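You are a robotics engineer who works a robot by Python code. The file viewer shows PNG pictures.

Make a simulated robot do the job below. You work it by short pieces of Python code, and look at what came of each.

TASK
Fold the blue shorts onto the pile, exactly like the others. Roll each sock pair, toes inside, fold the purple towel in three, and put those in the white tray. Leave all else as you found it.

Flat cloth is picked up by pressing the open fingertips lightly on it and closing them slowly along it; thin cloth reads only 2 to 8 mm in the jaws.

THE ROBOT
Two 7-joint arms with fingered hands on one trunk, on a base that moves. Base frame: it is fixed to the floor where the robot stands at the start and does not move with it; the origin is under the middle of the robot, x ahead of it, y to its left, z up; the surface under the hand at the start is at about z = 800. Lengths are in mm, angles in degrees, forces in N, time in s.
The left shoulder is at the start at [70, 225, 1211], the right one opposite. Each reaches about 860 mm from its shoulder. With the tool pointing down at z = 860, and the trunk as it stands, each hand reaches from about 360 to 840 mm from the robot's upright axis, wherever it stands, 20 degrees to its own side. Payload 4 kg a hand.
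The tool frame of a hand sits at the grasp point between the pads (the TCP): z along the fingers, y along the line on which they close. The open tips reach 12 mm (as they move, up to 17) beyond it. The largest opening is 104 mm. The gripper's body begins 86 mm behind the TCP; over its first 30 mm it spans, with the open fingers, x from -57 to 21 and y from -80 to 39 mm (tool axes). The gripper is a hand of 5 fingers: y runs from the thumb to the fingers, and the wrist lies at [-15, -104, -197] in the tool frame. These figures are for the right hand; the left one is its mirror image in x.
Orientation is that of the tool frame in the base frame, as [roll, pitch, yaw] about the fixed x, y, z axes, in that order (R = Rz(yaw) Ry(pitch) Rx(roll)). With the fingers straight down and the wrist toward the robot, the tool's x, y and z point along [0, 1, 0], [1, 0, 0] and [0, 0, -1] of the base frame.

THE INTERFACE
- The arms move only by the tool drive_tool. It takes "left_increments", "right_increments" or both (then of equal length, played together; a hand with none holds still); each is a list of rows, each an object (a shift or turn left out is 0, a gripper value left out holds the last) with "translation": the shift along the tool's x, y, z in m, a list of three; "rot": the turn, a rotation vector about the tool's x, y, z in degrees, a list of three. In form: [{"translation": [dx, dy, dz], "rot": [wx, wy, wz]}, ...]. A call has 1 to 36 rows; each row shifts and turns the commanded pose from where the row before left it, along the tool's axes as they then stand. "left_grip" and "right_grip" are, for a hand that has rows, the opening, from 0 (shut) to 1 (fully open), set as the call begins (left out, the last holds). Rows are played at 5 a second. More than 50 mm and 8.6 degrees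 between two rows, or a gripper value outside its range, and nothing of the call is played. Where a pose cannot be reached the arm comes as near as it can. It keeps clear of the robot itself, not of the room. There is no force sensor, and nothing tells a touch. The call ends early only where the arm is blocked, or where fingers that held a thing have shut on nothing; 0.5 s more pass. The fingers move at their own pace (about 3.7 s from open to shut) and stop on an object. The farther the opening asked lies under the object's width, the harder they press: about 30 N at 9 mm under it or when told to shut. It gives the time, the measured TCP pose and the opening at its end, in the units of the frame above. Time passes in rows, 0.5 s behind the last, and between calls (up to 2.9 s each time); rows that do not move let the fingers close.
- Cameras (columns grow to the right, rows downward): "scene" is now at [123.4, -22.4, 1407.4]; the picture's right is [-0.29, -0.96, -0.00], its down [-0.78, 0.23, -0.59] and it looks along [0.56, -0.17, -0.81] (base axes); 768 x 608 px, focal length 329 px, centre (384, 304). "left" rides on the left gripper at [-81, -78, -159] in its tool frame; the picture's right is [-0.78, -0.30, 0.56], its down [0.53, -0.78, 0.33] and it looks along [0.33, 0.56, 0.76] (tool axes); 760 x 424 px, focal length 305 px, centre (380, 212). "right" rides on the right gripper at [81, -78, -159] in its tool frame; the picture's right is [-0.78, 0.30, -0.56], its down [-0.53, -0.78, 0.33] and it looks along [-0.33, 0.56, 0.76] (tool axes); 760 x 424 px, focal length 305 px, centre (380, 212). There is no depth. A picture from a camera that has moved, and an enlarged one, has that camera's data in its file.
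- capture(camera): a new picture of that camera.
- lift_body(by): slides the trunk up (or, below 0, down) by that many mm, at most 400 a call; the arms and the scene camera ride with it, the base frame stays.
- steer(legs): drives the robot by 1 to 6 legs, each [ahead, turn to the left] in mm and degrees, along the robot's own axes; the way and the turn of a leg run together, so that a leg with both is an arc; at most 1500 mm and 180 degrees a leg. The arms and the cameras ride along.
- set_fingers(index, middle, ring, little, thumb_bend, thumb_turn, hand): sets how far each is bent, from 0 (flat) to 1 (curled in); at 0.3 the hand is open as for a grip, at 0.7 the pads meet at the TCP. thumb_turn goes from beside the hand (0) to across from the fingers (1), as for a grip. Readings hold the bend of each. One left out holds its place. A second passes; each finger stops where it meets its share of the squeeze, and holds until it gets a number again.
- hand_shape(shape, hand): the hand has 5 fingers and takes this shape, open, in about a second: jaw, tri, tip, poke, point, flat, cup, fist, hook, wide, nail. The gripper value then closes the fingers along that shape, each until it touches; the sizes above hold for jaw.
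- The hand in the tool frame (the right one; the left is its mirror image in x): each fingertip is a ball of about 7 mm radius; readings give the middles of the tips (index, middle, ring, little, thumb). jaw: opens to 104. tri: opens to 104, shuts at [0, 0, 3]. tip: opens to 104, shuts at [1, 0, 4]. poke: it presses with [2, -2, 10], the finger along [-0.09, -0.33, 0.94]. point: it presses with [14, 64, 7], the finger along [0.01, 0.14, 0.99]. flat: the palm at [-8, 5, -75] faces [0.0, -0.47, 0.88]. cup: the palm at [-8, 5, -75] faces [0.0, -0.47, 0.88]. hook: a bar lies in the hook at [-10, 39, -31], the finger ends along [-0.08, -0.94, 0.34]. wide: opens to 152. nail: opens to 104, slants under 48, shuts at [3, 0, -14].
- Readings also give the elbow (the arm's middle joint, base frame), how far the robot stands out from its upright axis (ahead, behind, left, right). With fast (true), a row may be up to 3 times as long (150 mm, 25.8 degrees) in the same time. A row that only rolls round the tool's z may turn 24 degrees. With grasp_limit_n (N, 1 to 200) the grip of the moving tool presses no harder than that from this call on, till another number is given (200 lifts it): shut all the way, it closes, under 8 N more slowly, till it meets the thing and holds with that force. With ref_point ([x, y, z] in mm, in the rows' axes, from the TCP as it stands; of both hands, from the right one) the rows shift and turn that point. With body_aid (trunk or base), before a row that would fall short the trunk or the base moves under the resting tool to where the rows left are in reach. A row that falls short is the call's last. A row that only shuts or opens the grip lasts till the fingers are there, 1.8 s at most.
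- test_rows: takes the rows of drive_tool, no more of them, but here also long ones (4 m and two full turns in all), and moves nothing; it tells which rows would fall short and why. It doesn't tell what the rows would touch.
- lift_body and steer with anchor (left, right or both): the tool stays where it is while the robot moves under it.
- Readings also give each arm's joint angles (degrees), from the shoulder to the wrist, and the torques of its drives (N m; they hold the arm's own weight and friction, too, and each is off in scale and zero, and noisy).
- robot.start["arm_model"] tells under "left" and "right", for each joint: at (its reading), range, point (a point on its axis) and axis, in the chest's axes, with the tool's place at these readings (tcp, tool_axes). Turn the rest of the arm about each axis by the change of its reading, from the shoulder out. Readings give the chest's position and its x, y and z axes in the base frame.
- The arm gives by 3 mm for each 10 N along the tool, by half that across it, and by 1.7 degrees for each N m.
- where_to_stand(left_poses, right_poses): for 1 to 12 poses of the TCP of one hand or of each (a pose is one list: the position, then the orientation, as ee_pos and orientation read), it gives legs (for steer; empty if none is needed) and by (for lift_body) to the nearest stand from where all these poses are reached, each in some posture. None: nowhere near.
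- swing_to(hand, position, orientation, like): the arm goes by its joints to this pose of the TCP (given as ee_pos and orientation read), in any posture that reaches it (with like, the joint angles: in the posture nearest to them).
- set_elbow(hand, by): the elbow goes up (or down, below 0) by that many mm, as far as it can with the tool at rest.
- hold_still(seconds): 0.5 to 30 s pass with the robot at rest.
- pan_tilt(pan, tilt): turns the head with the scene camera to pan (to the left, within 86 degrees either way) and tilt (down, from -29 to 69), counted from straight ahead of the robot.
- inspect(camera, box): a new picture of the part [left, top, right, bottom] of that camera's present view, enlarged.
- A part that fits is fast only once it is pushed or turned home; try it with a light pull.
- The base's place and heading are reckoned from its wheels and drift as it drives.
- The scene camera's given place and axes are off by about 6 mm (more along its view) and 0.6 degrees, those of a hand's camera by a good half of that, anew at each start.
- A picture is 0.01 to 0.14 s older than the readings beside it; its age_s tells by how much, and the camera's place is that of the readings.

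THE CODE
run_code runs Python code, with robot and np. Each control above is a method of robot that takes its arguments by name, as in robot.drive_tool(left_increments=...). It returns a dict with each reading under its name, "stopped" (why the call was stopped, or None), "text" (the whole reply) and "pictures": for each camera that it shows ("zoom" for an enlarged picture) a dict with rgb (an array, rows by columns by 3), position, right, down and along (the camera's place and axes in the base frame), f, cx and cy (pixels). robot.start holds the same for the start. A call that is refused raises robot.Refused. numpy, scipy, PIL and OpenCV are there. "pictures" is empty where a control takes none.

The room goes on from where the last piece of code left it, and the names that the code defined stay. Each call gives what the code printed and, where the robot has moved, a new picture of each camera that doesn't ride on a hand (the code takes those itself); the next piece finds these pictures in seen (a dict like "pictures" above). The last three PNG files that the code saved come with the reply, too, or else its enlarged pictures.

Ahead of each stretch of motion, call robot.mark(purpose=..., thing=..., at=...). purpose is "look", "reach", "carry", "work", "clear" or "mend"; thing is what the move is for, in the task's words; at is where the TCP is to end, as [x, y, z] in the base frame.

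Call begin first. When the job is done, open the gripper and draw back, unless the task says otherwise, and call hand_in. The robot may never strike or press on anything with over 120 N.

Request:
begin()

```text
The code runs in /workdir/runs/start0.
time_s: 0.0
left_ee_pos: [581.9, -13.3, 1023.4]
left_orientation: [180.0, 0.0, 90.0]
left_width: 103.5
left_shape: jaw
left_bend: [0.3, 0.3, 0.3, 0.3, 0.3, 0.97]
left_fingertips: [[-5.2, 57.8, 2.7], [11.3, 59.4, 4.0], [28.1, 60.3, -0.5], [43.3, 56.7, -18.0], [0.4, -58.9, 2.0]]
left_joint angles: [64.8, 8.7, -56.5, 94.3, 28.3, -102.3, 58.5]
left_joint torques: [17.56, -2.36, 6.27, 1.73, -0.37, 0.4, 0.26]
left_elbow: [372.0, 258.0, 1081.0]
right_ee_pos: [331.6, -496.6, 1023.4]
right_orientation: [180.0, -0.1, 90.1]
right_width: 103.8
right_shape: jaw
right_bend: [0.3, 0.3, 0.3, 0.3, 0.3, 0.97]
right_fingertips: [[5.7, 58.3, 3.7], [-11.1, 59.6, 4.2], [-27.6, 58.8, -0.5], [-42.7, 56.7, -18.3], [0.4, -60.0, 2.5]]
right_joint angles: [20.5, 136.5, -57.9, 125.9, -36.1, 10.7, 148.5]
right_joint torques: [1.72, 11.11, 4.5, -3.04, 0.03, -0.71, 0.02]
right_elbow: [-0.0, -464.0, 1428.0]
trunk travel left (down, up): [-706.0, 234.0]
robot x, y, heading: [1.1, 0.7, 0.2]
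stands out: [660.0, 270.0, 330.0, 560.0]
chest position: [0.2, -0.2, 1210.5]
chest axes: [[1.0, 0.0, -0.0001], [0.0, 1.0, 0.0002], [0.0001, -0.0002, 1.0]]
head pan, tilt: [-16.8, 54.1]
at 0 s; pictures: scene
```

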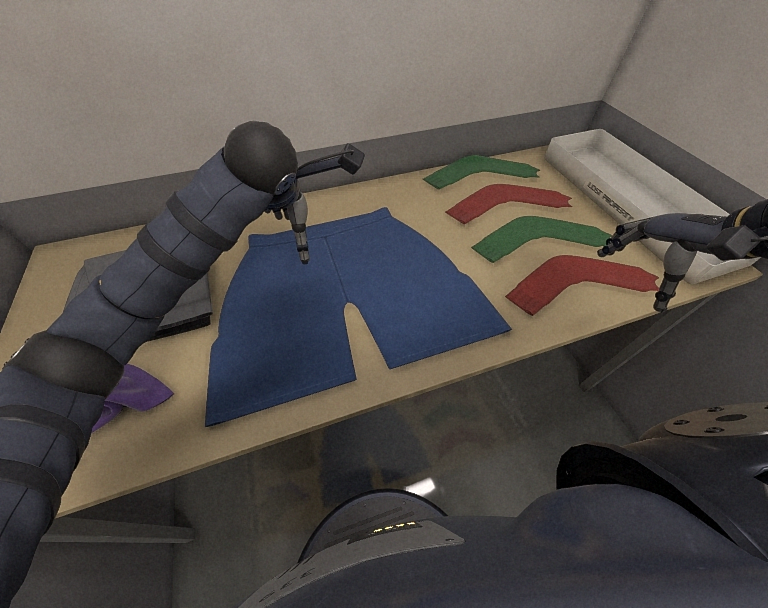

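```python
import numpy as np
from PIL import Image
print(robot.start.keys())
print(robot.start['arm_model'])
for c in ['left','right']:
    r=robot.capture(camera=c)
    p=r['pictures'][c]
    Image.fromarray(p['rgb']).save(c+'.png')
    print({k:v for k,v in p.items() if k!='rgb'})
p=robot.start['pictures']['scene']
print({k:v for k,v in p.items() if k!='rgb'})
```

```text
dict_keys(['stopped', 'text', 'time_s', 'left_ee_pos', 'left_orientation', 'left_width', 'left_shape', 'left_bend', 'left_fingertips', 'left_joint angles', 'left_joint torques', 'left_elbow', 'right_ee_pos', 'right_orientation', 'right_width', 'right_shape', 'right_bend', 'right_fingertips', 'right_joint angles', 'right_joint torques', 'right_elbow', 'trunk travel left (down, up)', 'robot x, y, heading', 'stands out', 'chest position', 'chest axes', 'head pan, tilt', 'pictures', 'arm_model'])
{'left': {'at': [64.84, 8.67, -56.47, 94.32, 28.3, -102.29, 58.5], 'range': [[-66.0, 170.0], [-23.0, 147.0], [-147.0, 147.0], [2.0, 144.0], [-164.0, 164.0], [-115.0, 115.0], [-172.0, 172.0]], 'point': [[69.8, 155.2, 0.1], [69.8, 225.2, 0.0], [158.4, 240.1, -41.6], [372.1, 258.5, -129.7], [418.3, 177.6, -90.1], [477.3, 2.0, 10.5], [510.4, 2.0, -33.4]], 'axis': [[0.0, -1.0, 0.0002], [0.4251, 0.0002, 0.9052], [-0.8948, -0.1507, 0.4202], [-0.2789, -0.5462, -0.7898], [-0.2802, 0.833, -0.4771], [-0.681, -0.5228, -0.5128], [-0.6014, -0.0003, 0.7989]], 'slides': [False, False, False, False, False, False, False], 'tcp': [581.7, -13.0, -186.8], 'tool_axes': [[-0.0003, 1.0, 0.0001], [1.0, 0.0003, -0.0005], [-0.0005, 0.0001, -1.0]]}, 'right': {'at': [20.55, 136.5, -57.86, 125.87, -36.13, 10.73, 148.51], 'range': [[-66.0, 170.0], [-23.0, 147.0], [-147.0, 147.0], [2.0, 144.0], [-164.0, 164.0], [-115.0, 115.0], [-172.0, 172.0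]], 'point': [[69.8, -154.8, 0.1], [69.8, -224.8, 0.1], [44.6, -292.9, 67.4], [-0.2, -464.2, 217.1], [75.2, -491.9, 155.6], [226.7, -511.8, 10.4], [259.9, -511.7, -33.5]], 'axis': [[0.0, -1.0, 0.0002], [-0.9363, -0.0001, -0.3511], [-0.2547, -0.6882, 0.6793], [0.6643, 0.386, 0.6401], [0.7187, -0.0945, -0.6889], [0.4155, 0.8528, 0.3165], [0.6024, 0.0028, -0.7982]], 'slides': [False, False, False, False, False, False, False], 'tcp': [331.3, -496.2, -186.8], 'tool_axes': [[-0.0017, 1.0, 0.0022], [1.0, 0.0017, 0.0007], [0.0007, 0.0022, -1.0]]}}
{'position': array([ 503.6,  -94.5, 1182.1]), 'right': array([-0.2957, -0.7761, -0.557 ]), 'down': array([-0.7779,  0.5341, -0.3312]), 'along': array([ 0.5545,  0.3353, -0.7616]), 'f': 305.3, 'cx': 380.0, 'cy': 212.0, 'age_s': 0.097}
{'position': array([ 253.1, -415.6, 1182.5]), 'right': array([ 0.2981, -0.7769,  0.5545]), 'down': array([-0.7754, -0.5359, -0.334 ]), 'along': array([ 0.5568, -0.3303, -0.7621]), 'f': 305.3, 'cx': 380.0, 'cy': 212.0, 'age_s': 0.102}
{'position': array([ 123.4,  -22.4, 1407.4]), 'right': array([-2.894e-01, -9.572e-01, -1.000e-04]), 'down': array([-0.7754,  0.2345, -0.5862]), 'along': array([ 0.5612, -0.1696, -0.8101]), 'f': 328.8, 'cx': 384.0, 'cy': 304.0, 'age_s': 0.1}
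at 0 s; pictures: left.png, right.png
```

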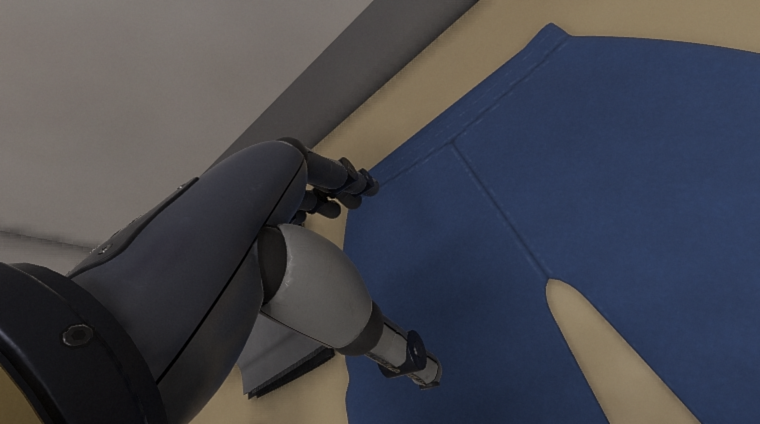

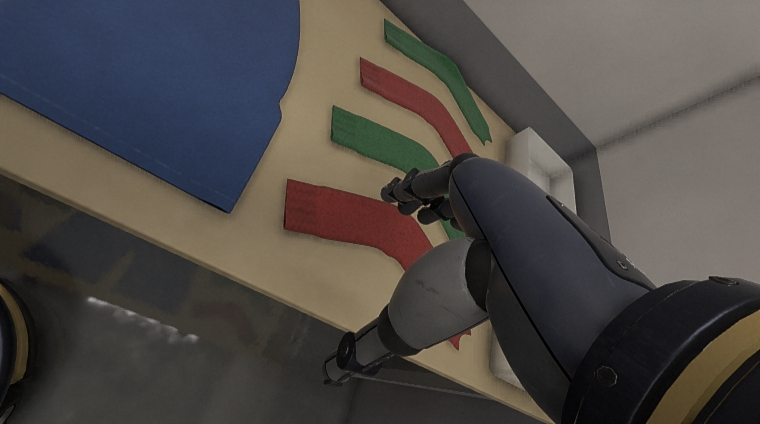

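```python
import cv2
from scipy.spatial.transform import Rotation as Rot
def ray(p,u,v):
    d=p['along']+p['right']*(u-p['cx'])/p['f']+p['down']*(v-p['cy'])/p['f']
    return d
def px2w(p,u,v,z=800):
    d=ray(p,u,v); t=(z-p['position'][2])/d[2]
    return p['position']+t*d
def w2px(p,P):
    d=np.array(P,float)-p['position']
    z=d@p['along']
    return np.array([p['cx']+p['f']*(d@p['right'])/z, p['cy']+p['f']*(d@p['down'])/z])
def ortho(p,x0,x1,y0,y1,z=800,s=1.0,grid=50,name=None):
    # top view: up = +x, left = +y
    W=int((y1-y0)*s);H=int((x1-x0)*s)
    ys=y1-(np.arange(W)+.5)/s; xs=x1-(np.arange(H)+.5)/s
    Y,X=np.meshgrid(ys,xs)
    D=np.stack([X,Y,np.full_like(X,z)],-1)-p['position']
    Z=D@p['along']
    U=p['cx']+p['f']*(D@p['right'])/Z; V=p['cy']+p['f']*(D@p['down'])/Z
    U[Z<=0]=-10
    im=cv2.remap(np.ascontiguousarray(p['rgb']),(U-.5).astype(np.float32),(V-.5).astype(np.float32),cv2.INTER_CUBIC)
    if grid:
        ov=im.copy()
        for x in np.arange(np.ceil(x0/grid)*grid,x1,grid):
            r=int((x1-x)*s); cv2.line(ov,(0,r),(W,r),(255,255,255),1)
        for y in np.arange(np.ceil(y0/grid)*grid,y1,grid):
            c=int((y1-y)*s); cv2.line(ov,(c,0),(c,H),(255,255,255),1)
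        im=cv2.addWeighted(im,.8,ov,.2,0)
        for x in np.arange(np.ceil(x0/grid)*grid,x1,grid):
            r=int((x1-x)*s); cv2.putText(im,str(int(x)),(2,r-2),0,.4,(255,255,0),1)
        for y in np.arange(np.ceil(y0/grid)*grid,y1,grid):
            c=int((y1-y)*s); cv2.putText(im,str(int(y)),(c+2,H-4),0,.4,(255,255,0),1)
    if name: Image.fromarray(im).save(name)
    return im
S0=robot.capture(camera='scene')['pictures']['scene']
ortho(S0,250,950,-950,650,s=0.9,name='o.png')
z=robot.inspect(camera='scene',box=[40,220,260,440])['pictures']['zoom']; Image.fromarray(z['rgb']).save('z1.png')
print({k:v for k,v in z.items() if k!='rgb'},z['rgb'].shape)
z=robot.inspect(camera='scene',box=[410,110,768,340])['pictures']['zoom']; Image.fromarray(z['rgb']).save('z2.png')
```

```text
{'position': array([ 123.4,  -22.4, 1407.4]), 'right': array([-2.894e-01, -9.572e-01, -1.000e-04]), 'down': array([-0.7754,  0.2345, -0.5862]), 'along': array([ 0.5612, -0.1696, -0.8101]), 'f': 908.7, 'cx': 1030.7, 'cy': 232.1, 'age_s': 0.1} (608, 768, 3)
at 0 s; pictures: o.png, z1.png, z2.png
```

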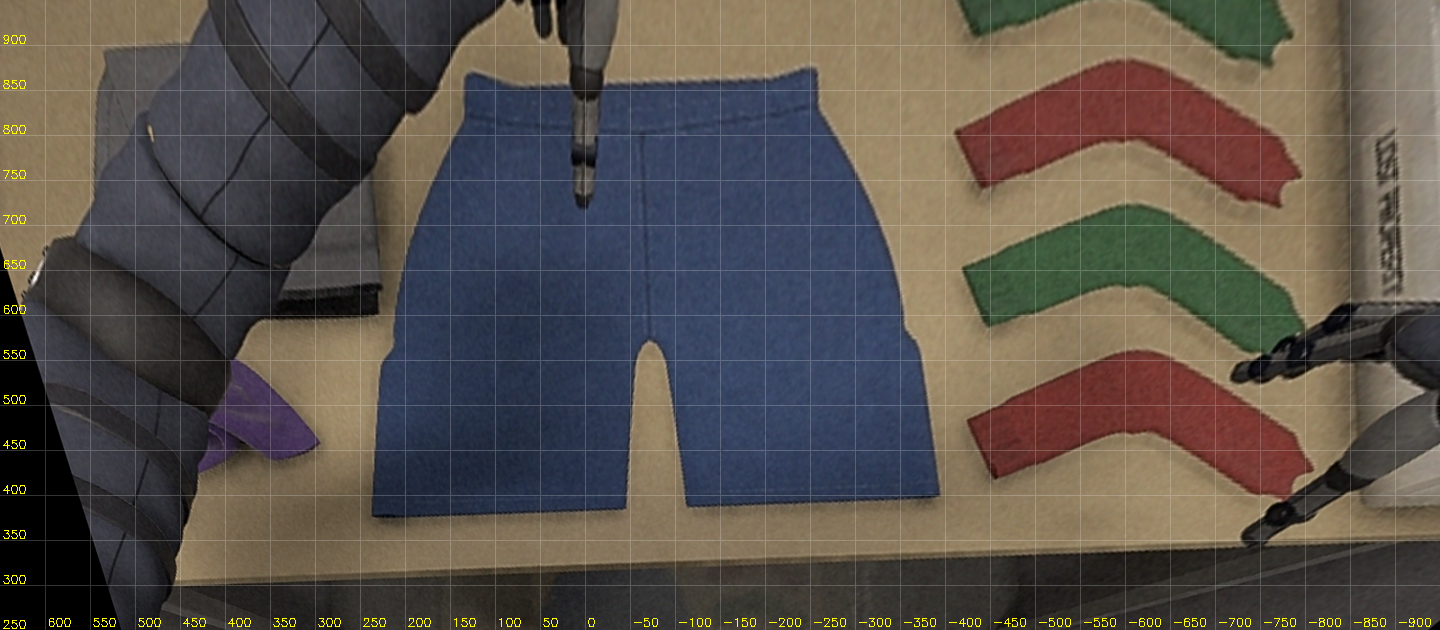

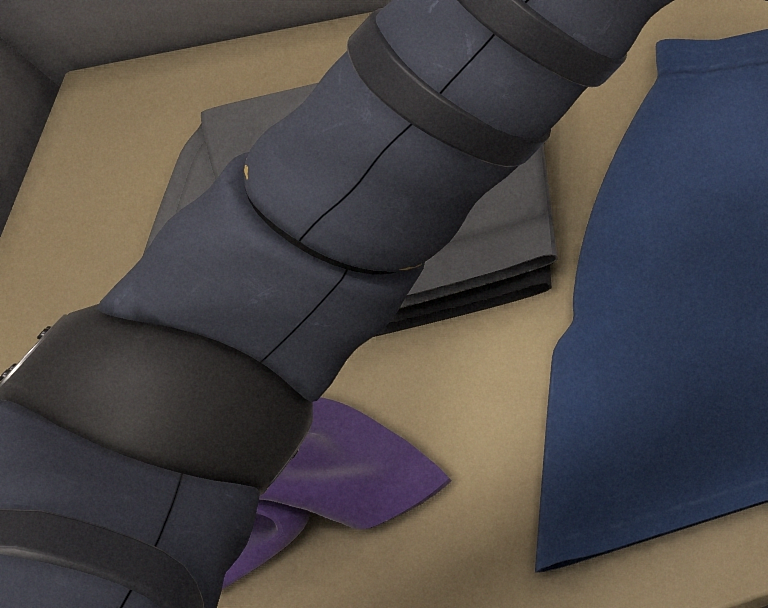

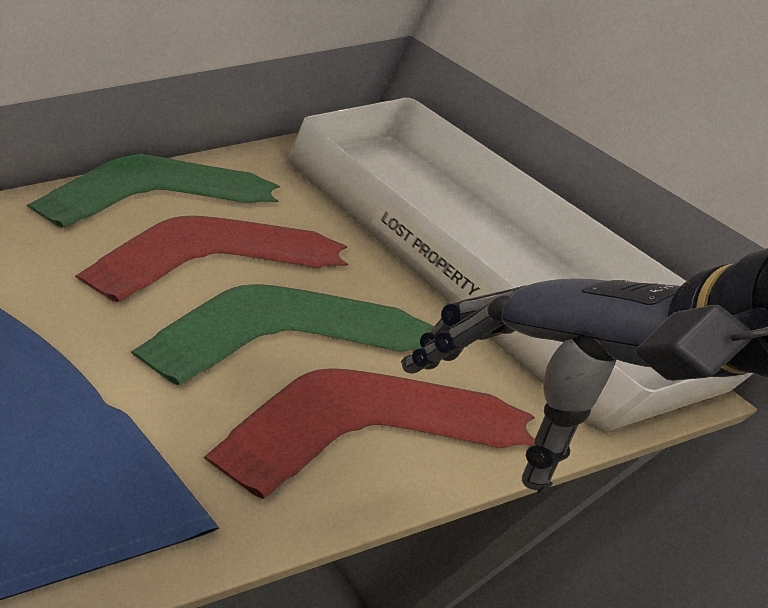

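```python
AM=robot.start['arm_model']
def fk(hand,q,chest=np.array([0.2,-0.2,1210.5]),CA=np.eye(3)):
    m=AM[hand]; R=np.eye(3); t=np.zeros(3); pts=[]
    for i in range(7):
        a=np.array(m['axis'][i]);a=a/np.linalg.norm(a); p=np.array(m['point'][i])
        pts.append(R@p+t)
        Ri=Rot.from_rotvec(a*np.radians(q[i]-m['at'][i])).as_matrix()
        t=R@(p-Ri@p)+t; R=R@Ri
    tcp=R@np.array(m['tcp'])+t; TR=R@np.array(m['tool_axes']).T
    return CA@tcp+chest,CA@TR,np.array(pts)@CA.T+chest
print(fk('left',AM['left']['at']))
def Rm(o): return Rot.from_euler('xyz',o,degrees=True).as_matrix()
def eul(R): return Rot.from_matrix(R).as_euler('xyz',degrees=True)
ST=dict(robot.start)
def upd(r):
    for k,v in r.items():
        if k not in('pictures',): ST[k]=v
    return r
def pose(h): return np.array(ST[h+'_ee_pos'],float),Rm(ST[h+'_orientation'])
def rows_from(p0,R0,poses):
    rows=[];p,R=p0,R0
    for p1,R1 in poses:
        rows.append({'translation':(R.T@(np.array(p1)-p)/1000).tolist(),'rot':np.degrees(Rot.from_matrix(R.T@R1).as_rotvec()).tolist()})
        p,R=np.array(p1,float),R1
    return rows
p0,R0=pose('left')
for P in ([420,330,1050],[350,450,1050],[400,150,1000]):
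    r=robot.test_rows(left_increments=rows_from(p0,R0,[(np.array(P),R0)]))
    print(r['text'])
ortho(S0,250,1150,-1150,-250,s=0.9,name='o.png')
```

```text
(array([ 581.9,  -13.2, 1023.7]), array([[-3.e-04,  1.e+00, -5.e-04],
       [ 1.e+00,  3.e-04,  1.e-04],
       [ 1.e-04, -5.e-04, -1.e+00]]), array([[  70. ,  155. , 1210.6],
       [  70. ,  225. , 1210.5],
       [ 158.6,  239.9, 1168.9],
       [ 372.3,  258.3, 1080.8],
       [ 418.5,  177.4, 1120.4],
       [ 477.5,    1.8, 1221. ],
       [ 510.6,    1.8, 1177.1]]))
every row is in reach
left fingertips at the last pose, as now bent (base frame): [[478.0, 324.0, 1047.0], [479.0, 341.0, 1046.0], [480.0, 358.0, 1050.0], [477.0, 373.0, 1069.0], [361.0, 330.0, 1048.0]]
every row is in reach
left fingertips at the last pose, as now bent (base frame): [[408.0, 444.0, 1047.0], [409.0, 461.0, 1046.0], [410.0, 478.0, 1050.0], [407.0, 493.0, 1069.0], [291.0, 450.0, 1048.0]]
left hand would fall short: row 1 (row 1: joint 4 at its end (1 is at the shoulder); short by 4.0 mm and 0.0 degrees; the last pose is in reach with the trunk moved by -50.0 mm; with body_aid the robot looks for a place from which the rows are in reach)
left fingertips at the last pose, as now bent (base frame): [[458.0, 144.0, 997.0], [459.0, 161.0, 996.0], [460.0, 178.0, 1000.0], [457.0, 193.0, 1019.0], [341.0, 150.0, 998.0]]
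at 0 s; pictures: scene, o.png
```

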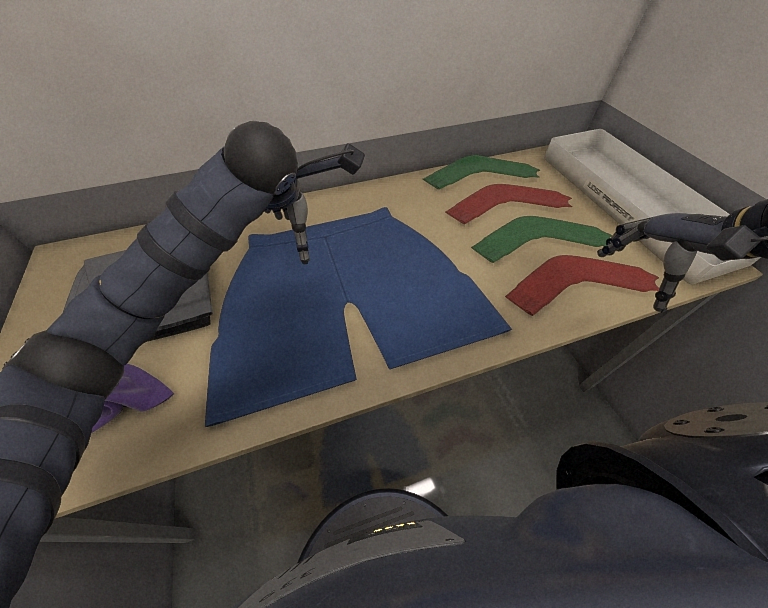

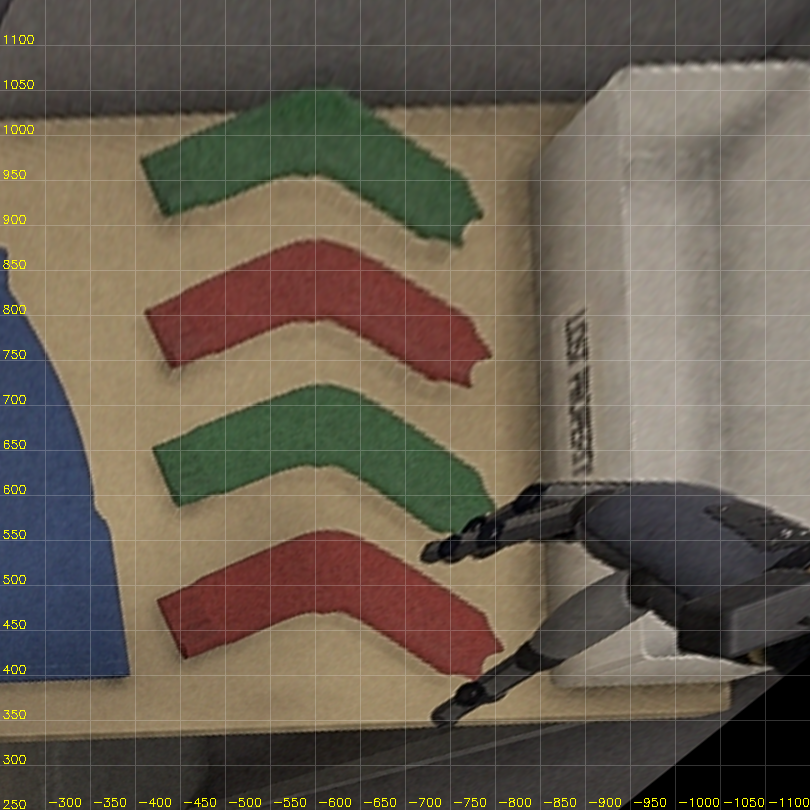

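```python
from scipy.optimize import least_squares
def ik(hand,P,R,q0,elbow=None,chest=None,CA=None,w=0.02,we=0.02):
    chest=np.array(ST['chest position']) if chest is None else np.array(chest)
    CA=np.array(ST['chest axes']).T if CA is None else CA
    rg=np.array(AM[hand]['range']); q0=np.clip(np.array(q0,float),rg[:,0]+.5,rg[:,1]-.5)
    def f(q):
        t,TR,pts=fk(hand,q,chest,CA)
        e=[t-P,np.degrees(Rot.from_matrix(TR.T@R).as_rotvec())*4,w*(q-q0)]
        if elbow is not None: e.append(we*(pts[3]-elbow))
        return np.concatenate(e)
    s=least_squares(f,q0,bounds=(rg[:,0],rg[:,1]))
    t,TR,pts=fk(hand,s.x,chest,CA)
    return s.x,np.linalg.norm(t-P),np.degrees(Rot.from_matrix(TR.T@R).magnitude()),pts
np.set_printoptions(precision=1,suppress=True,linewidth=160)
print(fk('left',AM['right']['at']))
rng=np.random.default_rng(0)
def ik_all(hand,P,R,n=30,**k):
    rg=np.array(AM[hand]['range']);out=[]
    for i in range(n):
        q,e,a,pts=ik(hand,np.array(P,float),R,rng.uniform(rg[:,0],rg[:,1]),w=0.002,**k)
        if e<2 and a<1: out.append((q,pts[3],np.minimum(q-rg[:,0],rg[:,1]-q).min()))
    out.sort(key=lambda o:-o[1][2])
    return out
for P in ([380,480,1050],[450,230,810],[800,130,810]):
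    print(P)
    for q,e,m in ik_all('left',P,Rm([180,0,90]),n=20): print(q,e,round(m))
```

```text
(array([ 331.4,  496.4, 1023.5]), array([[ 0.,  1.,  0.],
       [ 1., -0., -0.],
       [-0.,  0., -1.]]), array([[  70. ,  155. , 1210.6],
       [  69.9,  225. , 1210.5],
       [  44.7,  293.2, 1277.7],
       [  -0. ,  464.5, 1427.5],
       [  75.4,  492.2, 1365.9],
       [ 226.8,  512.1, 1220.7],
       [ 260. ,  511.9, 1176.8]]))
[380, 480, 1050]
[ 170.    24.8  132.3  123.  -111.5  -22.  -116.3] [ 134.3  376.6 1497.4] 0
[  -0.2  147.   -45.1  122.9 -143.1  -11.7  -89.7] [  84.8  416.6 1479.7] 0
[  -0.2  147.   -45.1  122.9 -143.1  -11.7  -89.7] [  84.8  416.6 1479.7] 0
[  4.2 143.4 -44.5 122.9   7.7   9.6 117.4] [  65.5  433.  1467.6] 4
[ 141.1    4.5  118.   122.9  -86.4  -58.1 -124.9] [ 283.3  268.3 1459.6] 21
[  7.3 140.9 -44.2 122.9 164.   -9.9 -40.4] [  52.7  444.  1457.6] 0
[120.2  -3.7 104.2 122.9 103.8  81.5  58.9] [ 358.2  223.1 1372.7] 19
[ 59.5 114.9 -62.2 122.9  91.6 -46.9  14.4] [ -31.1  531.8 1281. ] 21
[  61.7  114.4  -63.5  122.9  -88.9   48.  -165.6] [ -31.5  532.9 1275.5] 6
[ 94.4  -6.   85.9 122.9 117.9 107.1  68.6] [ 399.2  210.3 1237.5] 8
[ -58.5   68.2   74.8  122.9  -99.6   71.9 -167.6] [ -16.7  538.5 1151.4] 4
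[  -3.8   51.    45.9  122.9   64.6 -103.3    2.6] [  70.6  490.6 1013.7] 12
[   5.5   44.8   44.3  122.9   58.7 -111.6   -2.1] [105.8 467.3 988.5] 3
[450, 230, 810]
[  77.2   58.7 -118.   122.6 -162.    58.2  -85.1] [ 249.7  497.9 1160.1] 2
[ 59.9  61.5 -97.4 122.6  18.7 -61.2  84.4] [ 220.   505.6 1120.7] 21
[ 54.6  61.7 -91.1 122.6  18.8 -62.   81.5] [ 211.6  506.1 1109.4] 21
[ 53.7  61.7 -90.2 122.6  18.8 -62.2  81.1] [ 210.3  506.1 1107.6] 21
[   7.3   45.5  -32.   122.6 -164.    72.3 -133. ] [117.  453.1 975.9] 0
[ -4.9   5.9   0.3 122.6   4.7 -80.5   3. ] [ 61.6 259.3 881.9] 21
[800, 130, 810]
at 0 s; pictures: none, as the robot has not moved
```

```python
from scipy.spatial.transform import Slerp
CMD={h:pose(h) for h in('left','right')}
def sync(h=None):
    for k in ([h] if h else ['left','right']): CMD[k]=pose(k)
def seg(p0,R0,p1,R1,n,ease=True):
    sl=Slerp([0,1],Rot.from_matrix([R0,R1]));out=[]
    for i in range(1,n+1):
        t=i/n
        if ease: t=0.5*t+0.5*(0.5-0.5*np.cos(np.pi*t))
        out.append((p0+(np.array(p1,float)-p0)*t,sl(t).as_matrix()))
    return out
def nseg(p0,R0,p1,R1,step=45,astep=8,ease=True):
    k=1.3 if ease else 1.0
    return max(1,int(np.ceil(k*max(np.linalg.norm(np.array(p1)-p0)/step,np.degrees(Rot.from_matrix(R0.T@R1).magnitude())/astep)-1e-6)))
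def line(h,P,R=None,step=45,astep=8,start=None,n=None,ease=True):
    p0,R0=start if start is not None else CMD[h]
    R=R0 if R is None else R
    return seg(p0,R0,np.array(P,float),R,n or nseg(p0,R0,P,R,step,astep,ease),ease)
def brief(r,hs=('left','right')):
    print('t',r.get('time_s'),'stopped',r.get('stopped'),'chest',r.get('chest position'),'base',r.get('robot x, y, heading'))
    for h in hs:
        print(' ',h,r[h+'_ee_pos'],r[h+'_orientation'],'w',r[h+'_width'],'q',r[h+'_joint angles'],'elbow',r[h+'_elbow'],'cmd-meas',CMD[h][0]-np.array(r[h+'_ee_pos']))
LAST={}
def play(left=None,right=None,lg=None,rg=None,quiet=False,**kw):
    T={h:list(t) for h,t in(('left',left),('right',right)) if t}
    n=max(len(t) for t in T.values())
    for t in T.values(): t+= [t[-1]]*(n-len(t))
    k=int(np.ceil(n/36)); cuts=np.linspace(0,n,k+1).astype(int)
    for a,b in zip(cuts[:-1],cuts[1:]):
        args=dict(kw)
        for h,t in T.items(): args[h+'_increments']=rows_from(*CMD[h],t[a:b])
        if lg is not None and 'left' in T: args['left_grip']=lg
        if rg is not None and 'right' in T: args['right_grip']=rg
        r=upd(robot.drive_tool(**args)); LAST['r']=r
        for h,t in T.items(): CMD[h]=(np.array(t[b-1][0],float),t[b-1][1])
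        if r['stopped']:
            print('STOPPED',r['text']); sync(); break
    if not quiet: brief(r,tuple(T))
    return r
def test(left=None,right=None,start=None):
    args={}
    T={h:list(t) for h,t in(('left',left),('right',right)) if t}
    n=max(len(t) for t in T.values())
    for h,t in T.items():
        t+= [t[-1]]*(n-len(t))
        if n>36: t=[t[i] for i in np.linspace(0,n-1,36).astype(int)]
        args[h+'_increments']=rows_from(*CMD[h],t)
    r=robot.test_rows(**args); print(r['text']); return r
def cap(c,name=None):
    p=robot.capture(camera=c)['pictures'][c]
    if name: Image.fromarray(p['rgb']).save(name)
    return p
def zoom(c,box,name=None):
    p=robot.inspect(camera=c,box=[int(b) for b in box])['pictures']['zoom']
    if name: Image.fromarray(p['rgb']).save(name)
    return p
robot.mark(purpose='look',thing='pile of folded shorts and purple towel',at=[380,480,1050])
play(left=line('left',[380,480,1050]))
r=upd(robot.pan_tilt(pan=15,tilt=52)); print(r['text'])
S1=cap('scene'); L1=cap('left','left.png')
ortho(S1,250,1100,-450,800,s=0.9,name='o.png')
```

```text
t 3.8 stopped None chest [0.2, 0.0, 1210.8] base [1.1, 0.7, 0.2]
  left [379.7, 480.5, 1050.3] [180.0, 0.0, 90.1] w 103.8 q [40.9, 120.7, -52.1, 122.9, 98.0, -36.0, 12.8] elbow [-22.0, 517.0, 1336.0] cmd-meas [ 0.3 -0.5 -0.3]
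time_s: 5.2
left_ee_pos: [379.7, 480.0, 1050.2]
left_orientation: [180.0, 0.0, 90.0]
left_width: 103.8
left_shape: jaw
left_bend: [0.3, 0.3, 0.3, 0.3, 0.3, 0.97]
left_fingertips: [[-5.2, 57.8, 2.7], [11.3, 59.4, 4.0], [28.1, 60.3, -0.5], [43.3, 56.7, -18.0], [0.4, -58.9, 2.0]]
left_joint angles: [40.9, 120.6, -52.0, 123.0, 97.9, -36.1, 13.0]
left_joint torques: [2.75, 9.31, 7.26, -3.2, 0.19, 0.79, 0.21]
left_elbow: [-22.0, 517.0, 1336.0]
right_ee_pos: [331.6, -496.6, 1023.3]
right_orientation: [180.0, -0.1, 90.1]
right_width: 103.8
right_shape: jaw
right_bend: [0.3, 0.3, 0.3, 0.3, 0.3, 0.97]
right_fingertips: [[5.7, 58.3, 3.7], [-11.1, 59.6, 4.2], [-27.6, 58.8, -0.5], [-42.7, 56.7, -18.3], [0.4, -60.0, 2.5]]
right_joint angles: [20.5, 136.4, -57.9, 125.8, -36.2, 10.7, 148.5]
right_joint torques: [1.56, 11.14, 4.57, -2.98, 0.04, -0.7, 0.03]
right_elbow: [-0.0, -465.0, 1428.0]
trunk travel left (down, up): [-706.0, 234.0]
robot x, y, heading: [1.1, 0.7, 0.2]
stands out: [460.0, 270.0, 590.0, 560.0]
chest position: [0.1, 0.0, 1210.8]
chest axes: [[1.0, 0.0, 0.0], [0.0, 1.0, 0.0], [0.0, 0.0, 1.0]]
head pan, tilt: [15.0, 52.0]
at 5 s; pictures: scene, left.png, o.png
```

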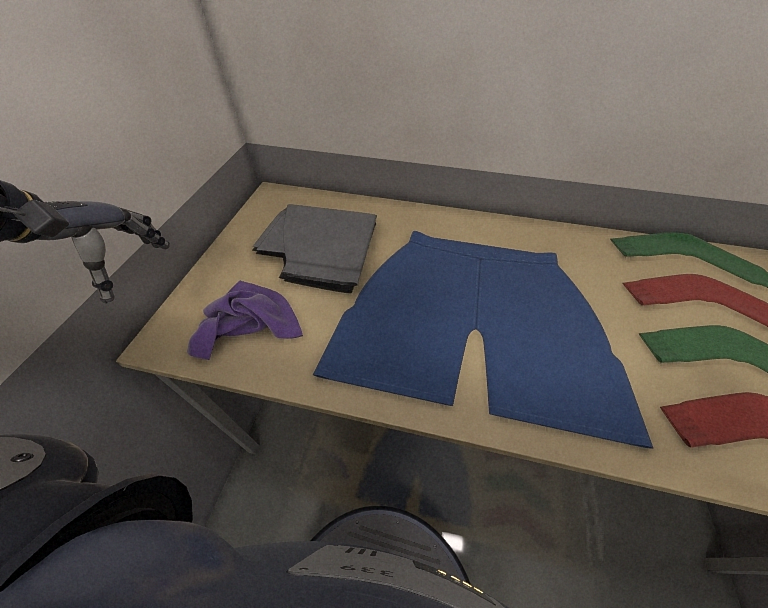

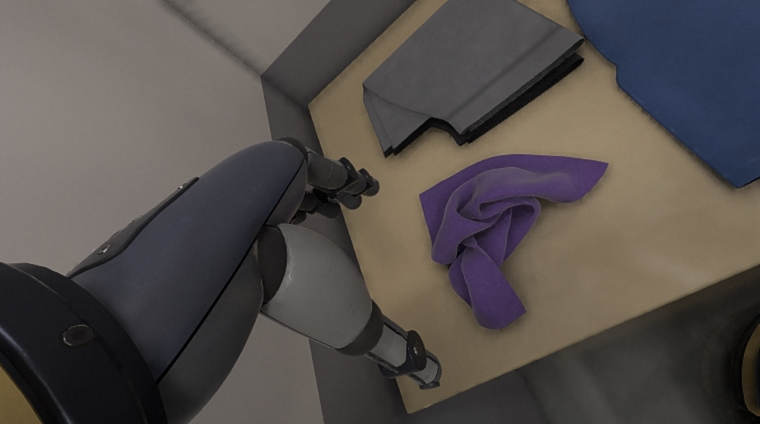

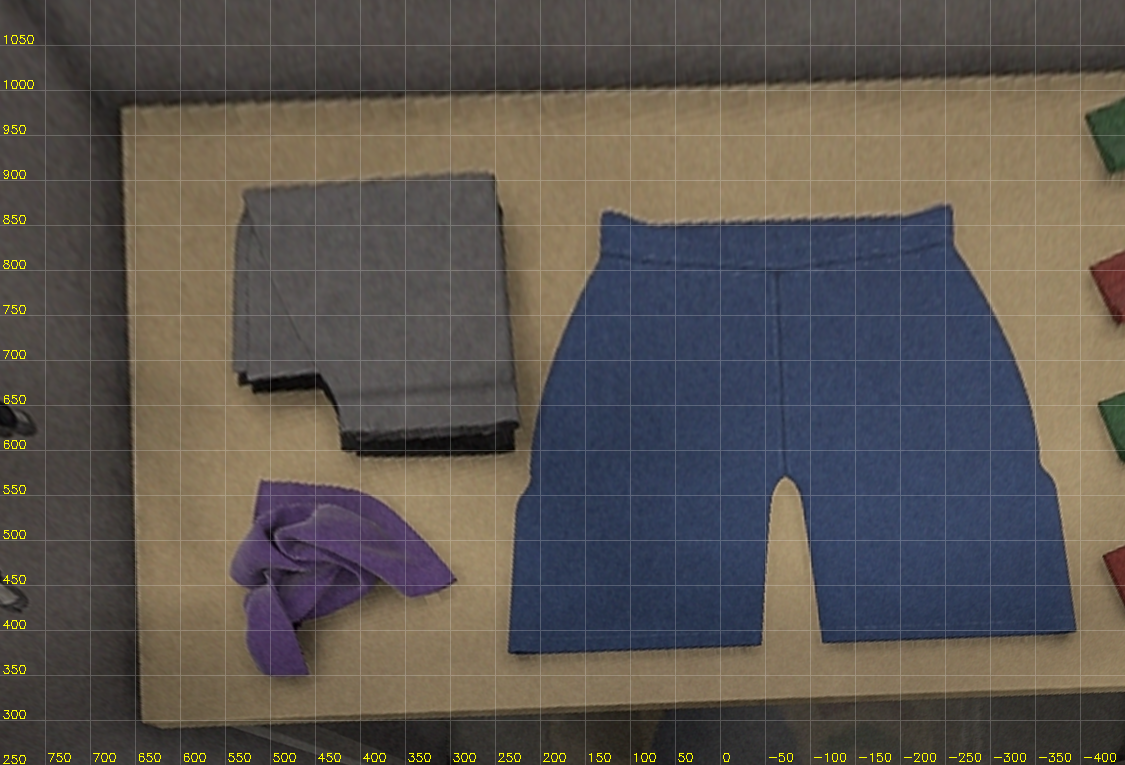

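```python
Z1=zoom('scene',[240,190,390,305],'z1.png')
Z2=zoom('left',[350,0,600,170],'z2.png')
Z3=zoom('left',[400,130,630,340],'z3.png')
```

```text
at 5 s; pictures: z1.png, z2.png, z3.png
```

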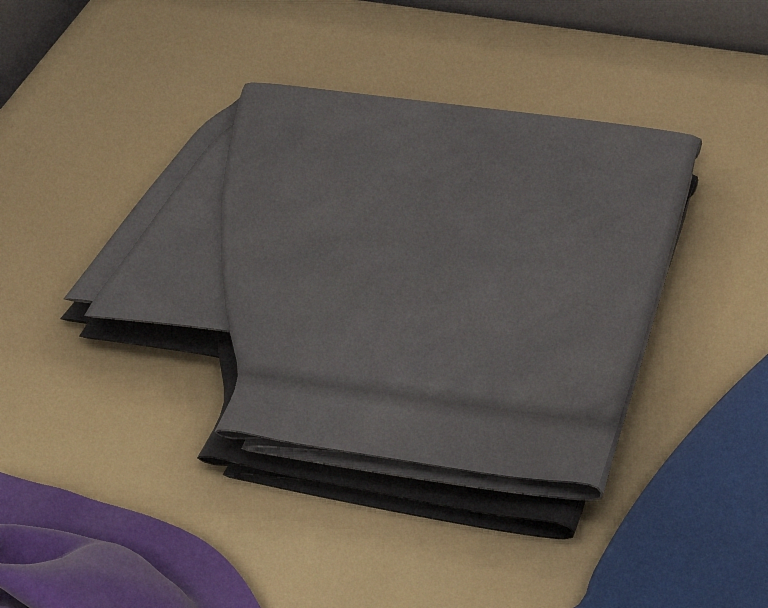

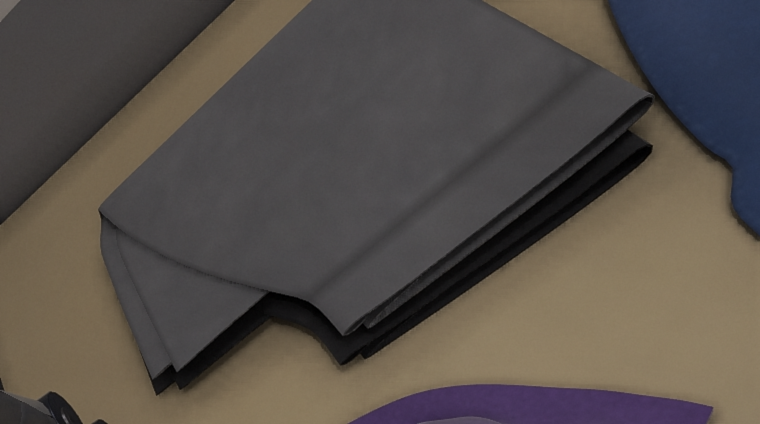

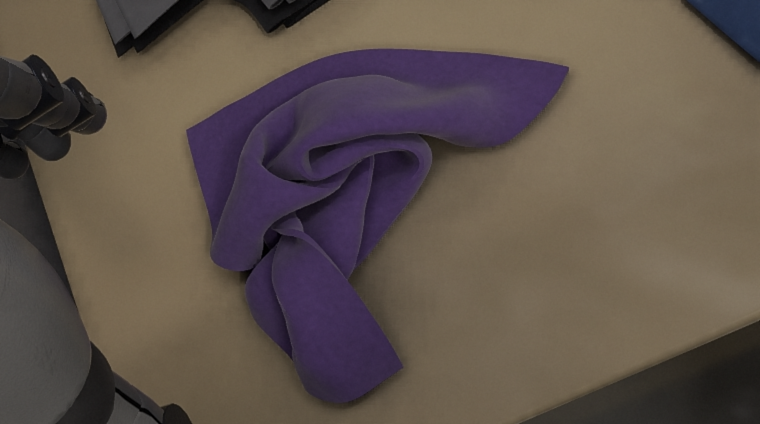

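```python
def tri(*obs):
    A=np.zeros((3,3));b=np.zeros(3);L=[]
    for p,u,v in obs:
        d=ray(p,u,v);d/=np.linalg.norm(d);M=np.eye(3)-np.outer(d,d);A+=M;b+=M@p['position'];L.append((M,p['position']))
    X=np.linalg.solve(A,b)
    return X,round(max(np.linalg.norm(M@(X-o)) for M,o in L),1)
for n,a,b in [('far-left',(246,84),(100,210)),('waist R',(603,490),(652,97)),('waist L',(217,432),(343,333)),('hem1',(65,299),(152,377)),('hem2',(87,316),(175,370)),('black waist R',(573,535),(651,149)),('black hem',(62,319),(157,394)),('black hem2',(80,336),(182,389))]:
    print(n,tri((Z1,*a),(Z2,*b)))
print('table corner NL',tri((S1,117,361),(L1,408,413)))
print('table corner FL',tri((S1,263,182),(L1,308,103)))
print('blue hem L',tri((S1,314,375),(L1,738,188)))
print('towel corner',tri((S1,302,336),(Z3,569,68)))
print('towel corner',tri((S1,240,281),(Z3,187,130)))
print('towel corner',tri((S1,209,359),(Z3,403,367)))
Z4=zoom('scene',[175,265,315,375],'z1.png')
Z5=zoom('scene',[300,210,670,460],'z2.png')
Z6=zoom('scene',[400,215,570,345],'z3.png')
```

```text
far-left (array([825.9, 488.8, 855.9]), np.float64(5.9))
waist R (array([605.6, 210.7, 839.6]), np.float64(5.5))
waist L (array([594.4, 396. , 841.2]), np.float64(7.2))
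hem1 (array([658.2, 510.6, 842.5]), np.float64(8.0))
hem2 (array([650.7, 494.4, 841.9]), np.float64(8.2))
black waist R (array([591.1, 221.3, 822.2]), np.float64(6.2))
black hem (array([658.4, 517.6, 826.8]), np.float64(7.7))
black hem2 (array([646. , 499.5, 829.9]), np.float64(7.1))
table corner NL (array([305.4, 654.7, 783.3]), np.float64(2.8))
table corner FL (array([926.3, 624.4, 846. ]), np.float64(7.2))
blue hem L (array([372.8, 226.4, 816.9]), np.float64(4.6))
towel corner (array([452.3, 286. , 818.2]), np.float64(6.8))
towel corner (array([558.6, 495. , 821.5]), np.float64(7.9))
towel corner (array([352.2, 448.3, 811.9]), np.float64(4.7))
at 5 s; pictures: z1.png, z2.png, z3.png
```

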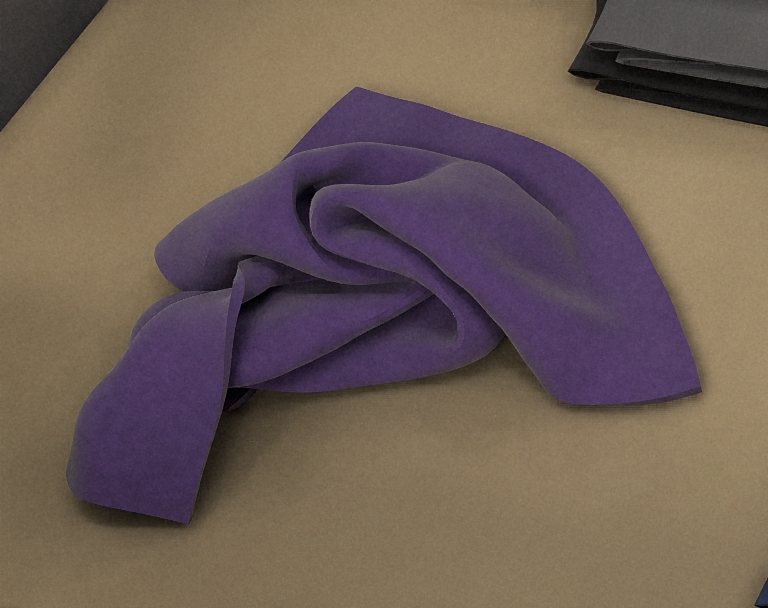

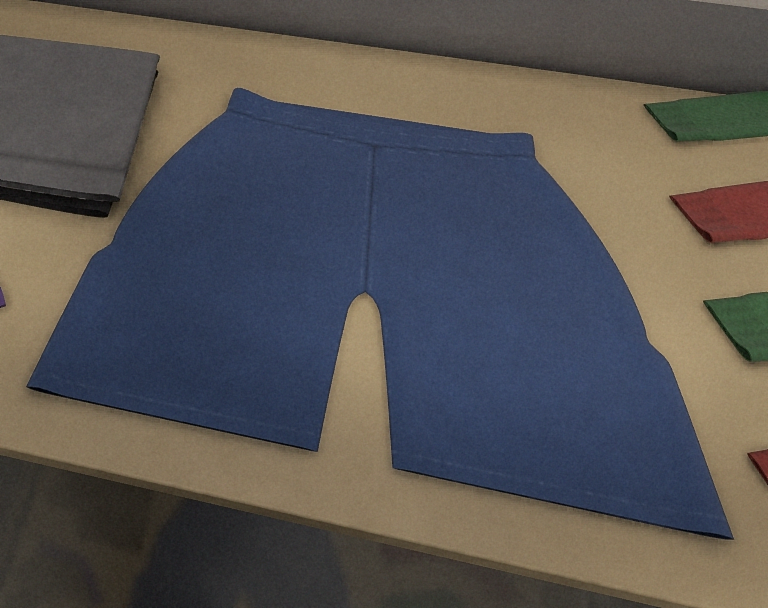

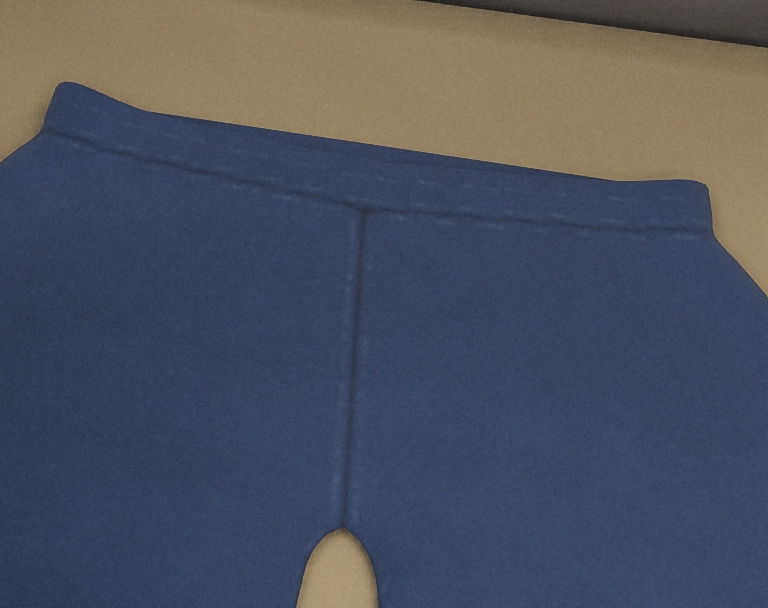

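```python
R1=cap('right')
def crop(p,box,s,name=None,pts=None,tick=10):
    l,t,r,b=box
    im=cv2.resize(p['rgb'][t:b,l:r],None,fx=s,fy=s,interpolation=cv2.INTER_CUBIC)
    im=np.ascontiguousarray(np.clip((im/255.)**0.75*255,0,255).astype(np.uint8))
    if pts is not None:
        for P in pts:
            u,v=w2px(p,P); cv2.circle(im,(int((u-l)*s),int((v-t)*s)),3,(255,0,0),-1)
    if name: Image.fromarray(im).save(name)
    return im
def tips(h,st=None):
    st=st or ST
    P=np.array(st[h+'_ee_pos']);R=Rm(st[h+'_orientation'])
    return np.array(st[h+'_fingertips'])@R.T+P
Zh=zoom('scene',[60,190,200,310])
crop(Zh,(0,0,768,608),1,'z1.png',tips('left'))
crop(L1,(280,130,480,424),3,'z2.png',tips('left'))
crop(R1,(280,130,480,424),3,'z3.png',tips('right'))
print(Zh['f'],Zh['cx'],Zh['cy'])
```

```text
1666.0 1670.9 577.6
at 5 s; pictures: z1.png, z2.png, z3.png
```

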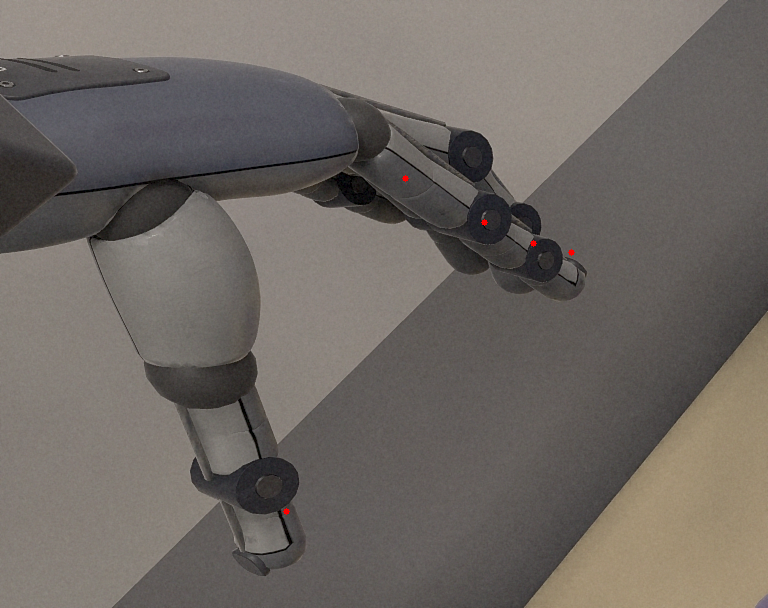

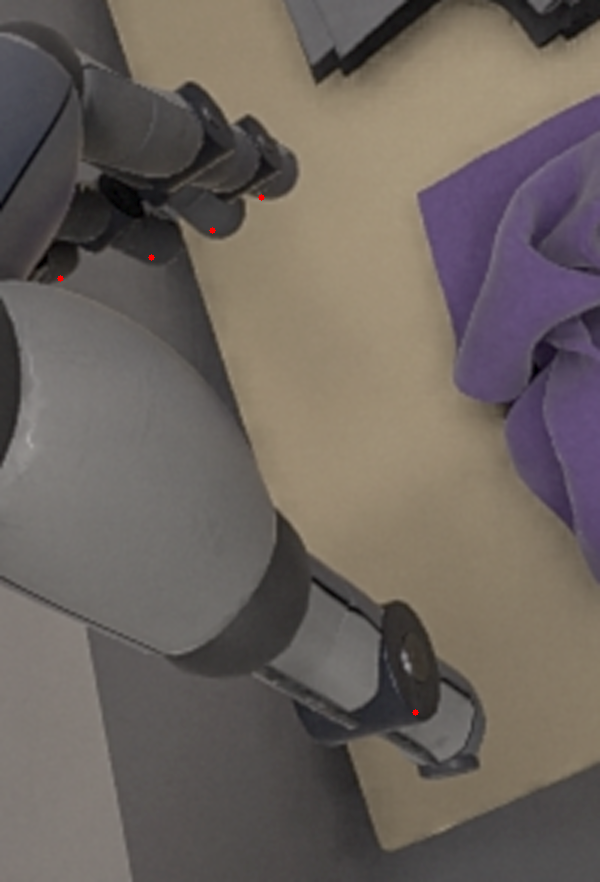

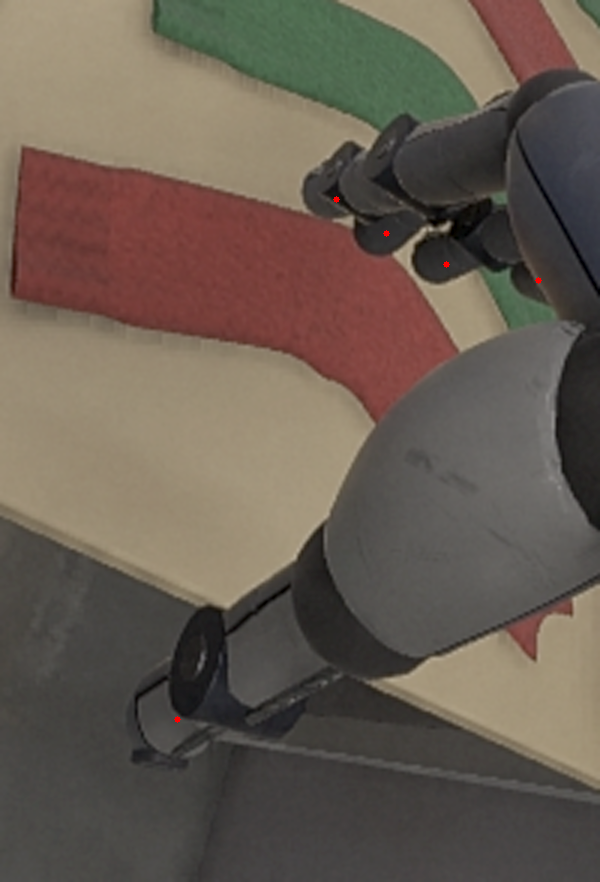

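```python
L0=dict(position=np.array([503.6,-94.5,1182.1]),right=np.array([-0.2957,-0.7761,-0.557]),down=np.array([-0.7779,0.5341,-0.3312]),along=np.array([0.5545,0.3353,-0.7616]),f=305.3,cx=380.,cy=212.)
def refine(p,u,v):
    if 'rgb' not in p: return u+.5,v+.5
    im=p['rgb'].astype(np.float32); g=np.ascontiguousarray(im[...,1])
    c=cv2.cornerSubPix(g,np.array([[[u,v]]],np.float32),(3,3),(-1,-1),(3,30,.01))[0,0]
    if np.hypot(c[0]-u,c[1]-v)>2: return u+.3,v+.3
    return c[0]+.5,c[1]+.5
OBS=[]
def ob(p,cam,d,ref=True,s=0.7):
    for k,(u,v) in d.items():
        if ref: u,v=refine(p,u,v)
        OBS.append((k,p,cam,u,v,s))
ob(S0,'scene',dict(hLo=(205,426),hLi=(355,379),hRi=(389,368),hRo=(511,330),cr=(348,303),wT=(326,238),r1a=(505,296),r1b=(532,315),g1a=(471,247),g1b=(493,263),r2a=(446,212),r2b=(464,223),g2a=(423,179),g2b=(439,188),tw1=(173,394),tFL=(35,246)))
ob(S1,'scene',dict(hLo=(314,375),hLi=(453,405),hRi=(489,414),hRo=(653,448),cr=(476,329),wT=(481,260),r1a=(660,407),r1b=(690,446),g1a=(639,334),g1b=(662,362),r2a=(622,283),r2b=(642,305),g2a=(610,240),g2b=(626,256),tNL=(117,361),tFL=(263,182)))
ob(R1,'right',dict(hRo=(229,213),r1a=(287,179),r1b=(284,229),g1a=(333,105),g1b=(331,141),r2a=(361,57),r2b=(360,85),g2a=(384,19),g2b=(385,41)))
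ob(L0,'left',dict(cr=(549,279),wT=(453,142)),s=1.2)
ob(L1,'left',dict(hLo=(738,188),tNL=(408,413),tFL=(308,103)))
ob(Z4,'scene',dict(tw1=(702,392),tw2=(358,87),tw3=(190,523)),False,2)
ob(Z3,'left',dict(tw1=(569,68),tw2=(187,130),tw3=(403,367)),False,1.5)
for n,a,b in [('pfl',(246,84),(100,210)),('pwR',(603,490),(652,97)),('pwL',(217,432),(343,333)),('ph1',(65,299),(152,377)),('ph2',(87,316),(175,370)),('bwR',(573,535),(651,149)),('bh1',(62,319),(157,394)),('bh2',(80,336),(182,389))]:
    ob(Z1,'scene',{n:a},False,3);ob(Z2,'left',{n:b},False,2)
FIX=[(tips('left')[0],Zh,'scene',566,281,6),(tips('left')[4],Zh,'scene',280,546,10),
     (tips('left')[0],L1,'left',280+274/3,130+175/3,3),(tips('left')[1],L1,'left',280+221/3,130+213/3,3),
     (tips('right')[0],R1,'right',280+327/3,130+193/3,3),(tips('right')[1],R1,'right',280+378/3,130+229/3,3),(tips('right')[2],R1,'right',280+438/3,130+259/3,3)]
CAL={c:np.zeros(6) for c in('scene','left','right')}
def cor(p,c):
    c=CAL[c] if isinstance(c,str) else c
    A=np.stack([p['right'],p['down'],p['along']],1)
    B=A@Rot.from_rotvec(np.radians(c[3:])).as_matrix()
    q=dict(p);q['position']=p['position']+A@c[:3];q['right'],q['down'],q['along']=B.T
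    return q
def bundle(verbose=True):
    names=sorted({o[0] for o in OBS}); X0=[]
    for n in names:
        o=[x for x in OBS if x[0]==n][0]; X0.append(px2w(o[1],o[3],o[4],805))
    cams=['scene','left','right']
    def f(x):
        C={c:x[6*i:6*i+6] for i,c in enumerate(cams)}; zt=x[18]; X=dict(zip(names,x[19:].reshape(-1,3)));e=[]
        for k,p,c,u,v,s in OBS: e+=list((w2px(cor(p,C[c]),X[k])-[u,v])/s)
        for P,p,c,u,v,s in FIX: e+=list((w2px(cor(p,C[c]),P)-[u,v])/s)
        e+=list(C['scene']/[3.5,3.5,6,.4,.4,.4])+list(C['left']/[2,2,3,.25,.25,.25])+list(C['right']/[2,2,3,.25,.25,.25])
        for n in names:
            if n[0]=='t' and n[1]!='w': e.append((X[n][2]-zt)/1)
            if n in('hLo','hLi','hRi','hRo','cr','wT','tw2'): e.append((X[n][2]-zt-6)/3)
        e.append((zt-800)/8)
        return np.array(e)
    s=least_squares(f,np.r_[np.zeros(18),800,np.ravel(X0)],loss='soft_l1')
    for i,c in enumerate(cams): CAL[c]=s.x[6*i:6*i+6]; print(c,np.round(CAL[c],2).tolist())
    print('zt',s.x[18],'rms',np.sqrt(np.mean(s.fun**2)))
    X=dict(zip(names,s.x[19:].reshape(-1,3)))
    if verbose:
        for n in names: print(n,X[n])
    return X
X=bundle()
```

```text
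scene [1.84, -4.63, -7.4, 0.28, 0.38, 0.28]
left [-1.77, 2.87, 6.57, -0.35, -0.15, -0.17]
right [1.37, 1.05, 0.28, -0.1, 0.13, -0.01]
zt 802.8448084756258 rms 0.43635107452451866
bh1 [685.7 533.9 804. ]
bh2 [671.1 514.  808.8]
bwR [608.9 222.8 806.1]
cr [575.  -80.1 808.4]
g1a [ 657.4 -431.1  805.7]
g1b [ 584.4 -457.2  810.9]
g2a [ 982.5 -419.9  806.2]
g2b [ 909.3 -447.9  809.4]
hLi [386.8 -51.6 808.6]
hLo [379.2 230.1 808.5]
hRi [ 387.9 -119.2  808.6]
hRo [ 397.9 -401.   810.7]
pfl [871.9 507.5 827.7]
ph1 [686.2 526.9 819.9]
ph2 [677.2 509.2 820.4]
pwL [612.9 404.  825.4]
pwR [624.1 211.7 823.4]
r1a [ 484.9 -434.2  806.4]
r1b [ 415.1 -462.6  812.4]
r2a [ 810.3 -423.4  806.2]
r2b [ 739.9 -452.   809.4]
tFL [1001.3  665.   803. ]
tNL [306.9 644.9 802.8]
tw1 [463.8 289.1 804.7]
tw2 [574.6 505.3 808. ]
tw3 [357.5 452.9 807.3]
wT [800.3 -74.5 808.5]
at 5 s; pictures: none, as the robot has not moved
```

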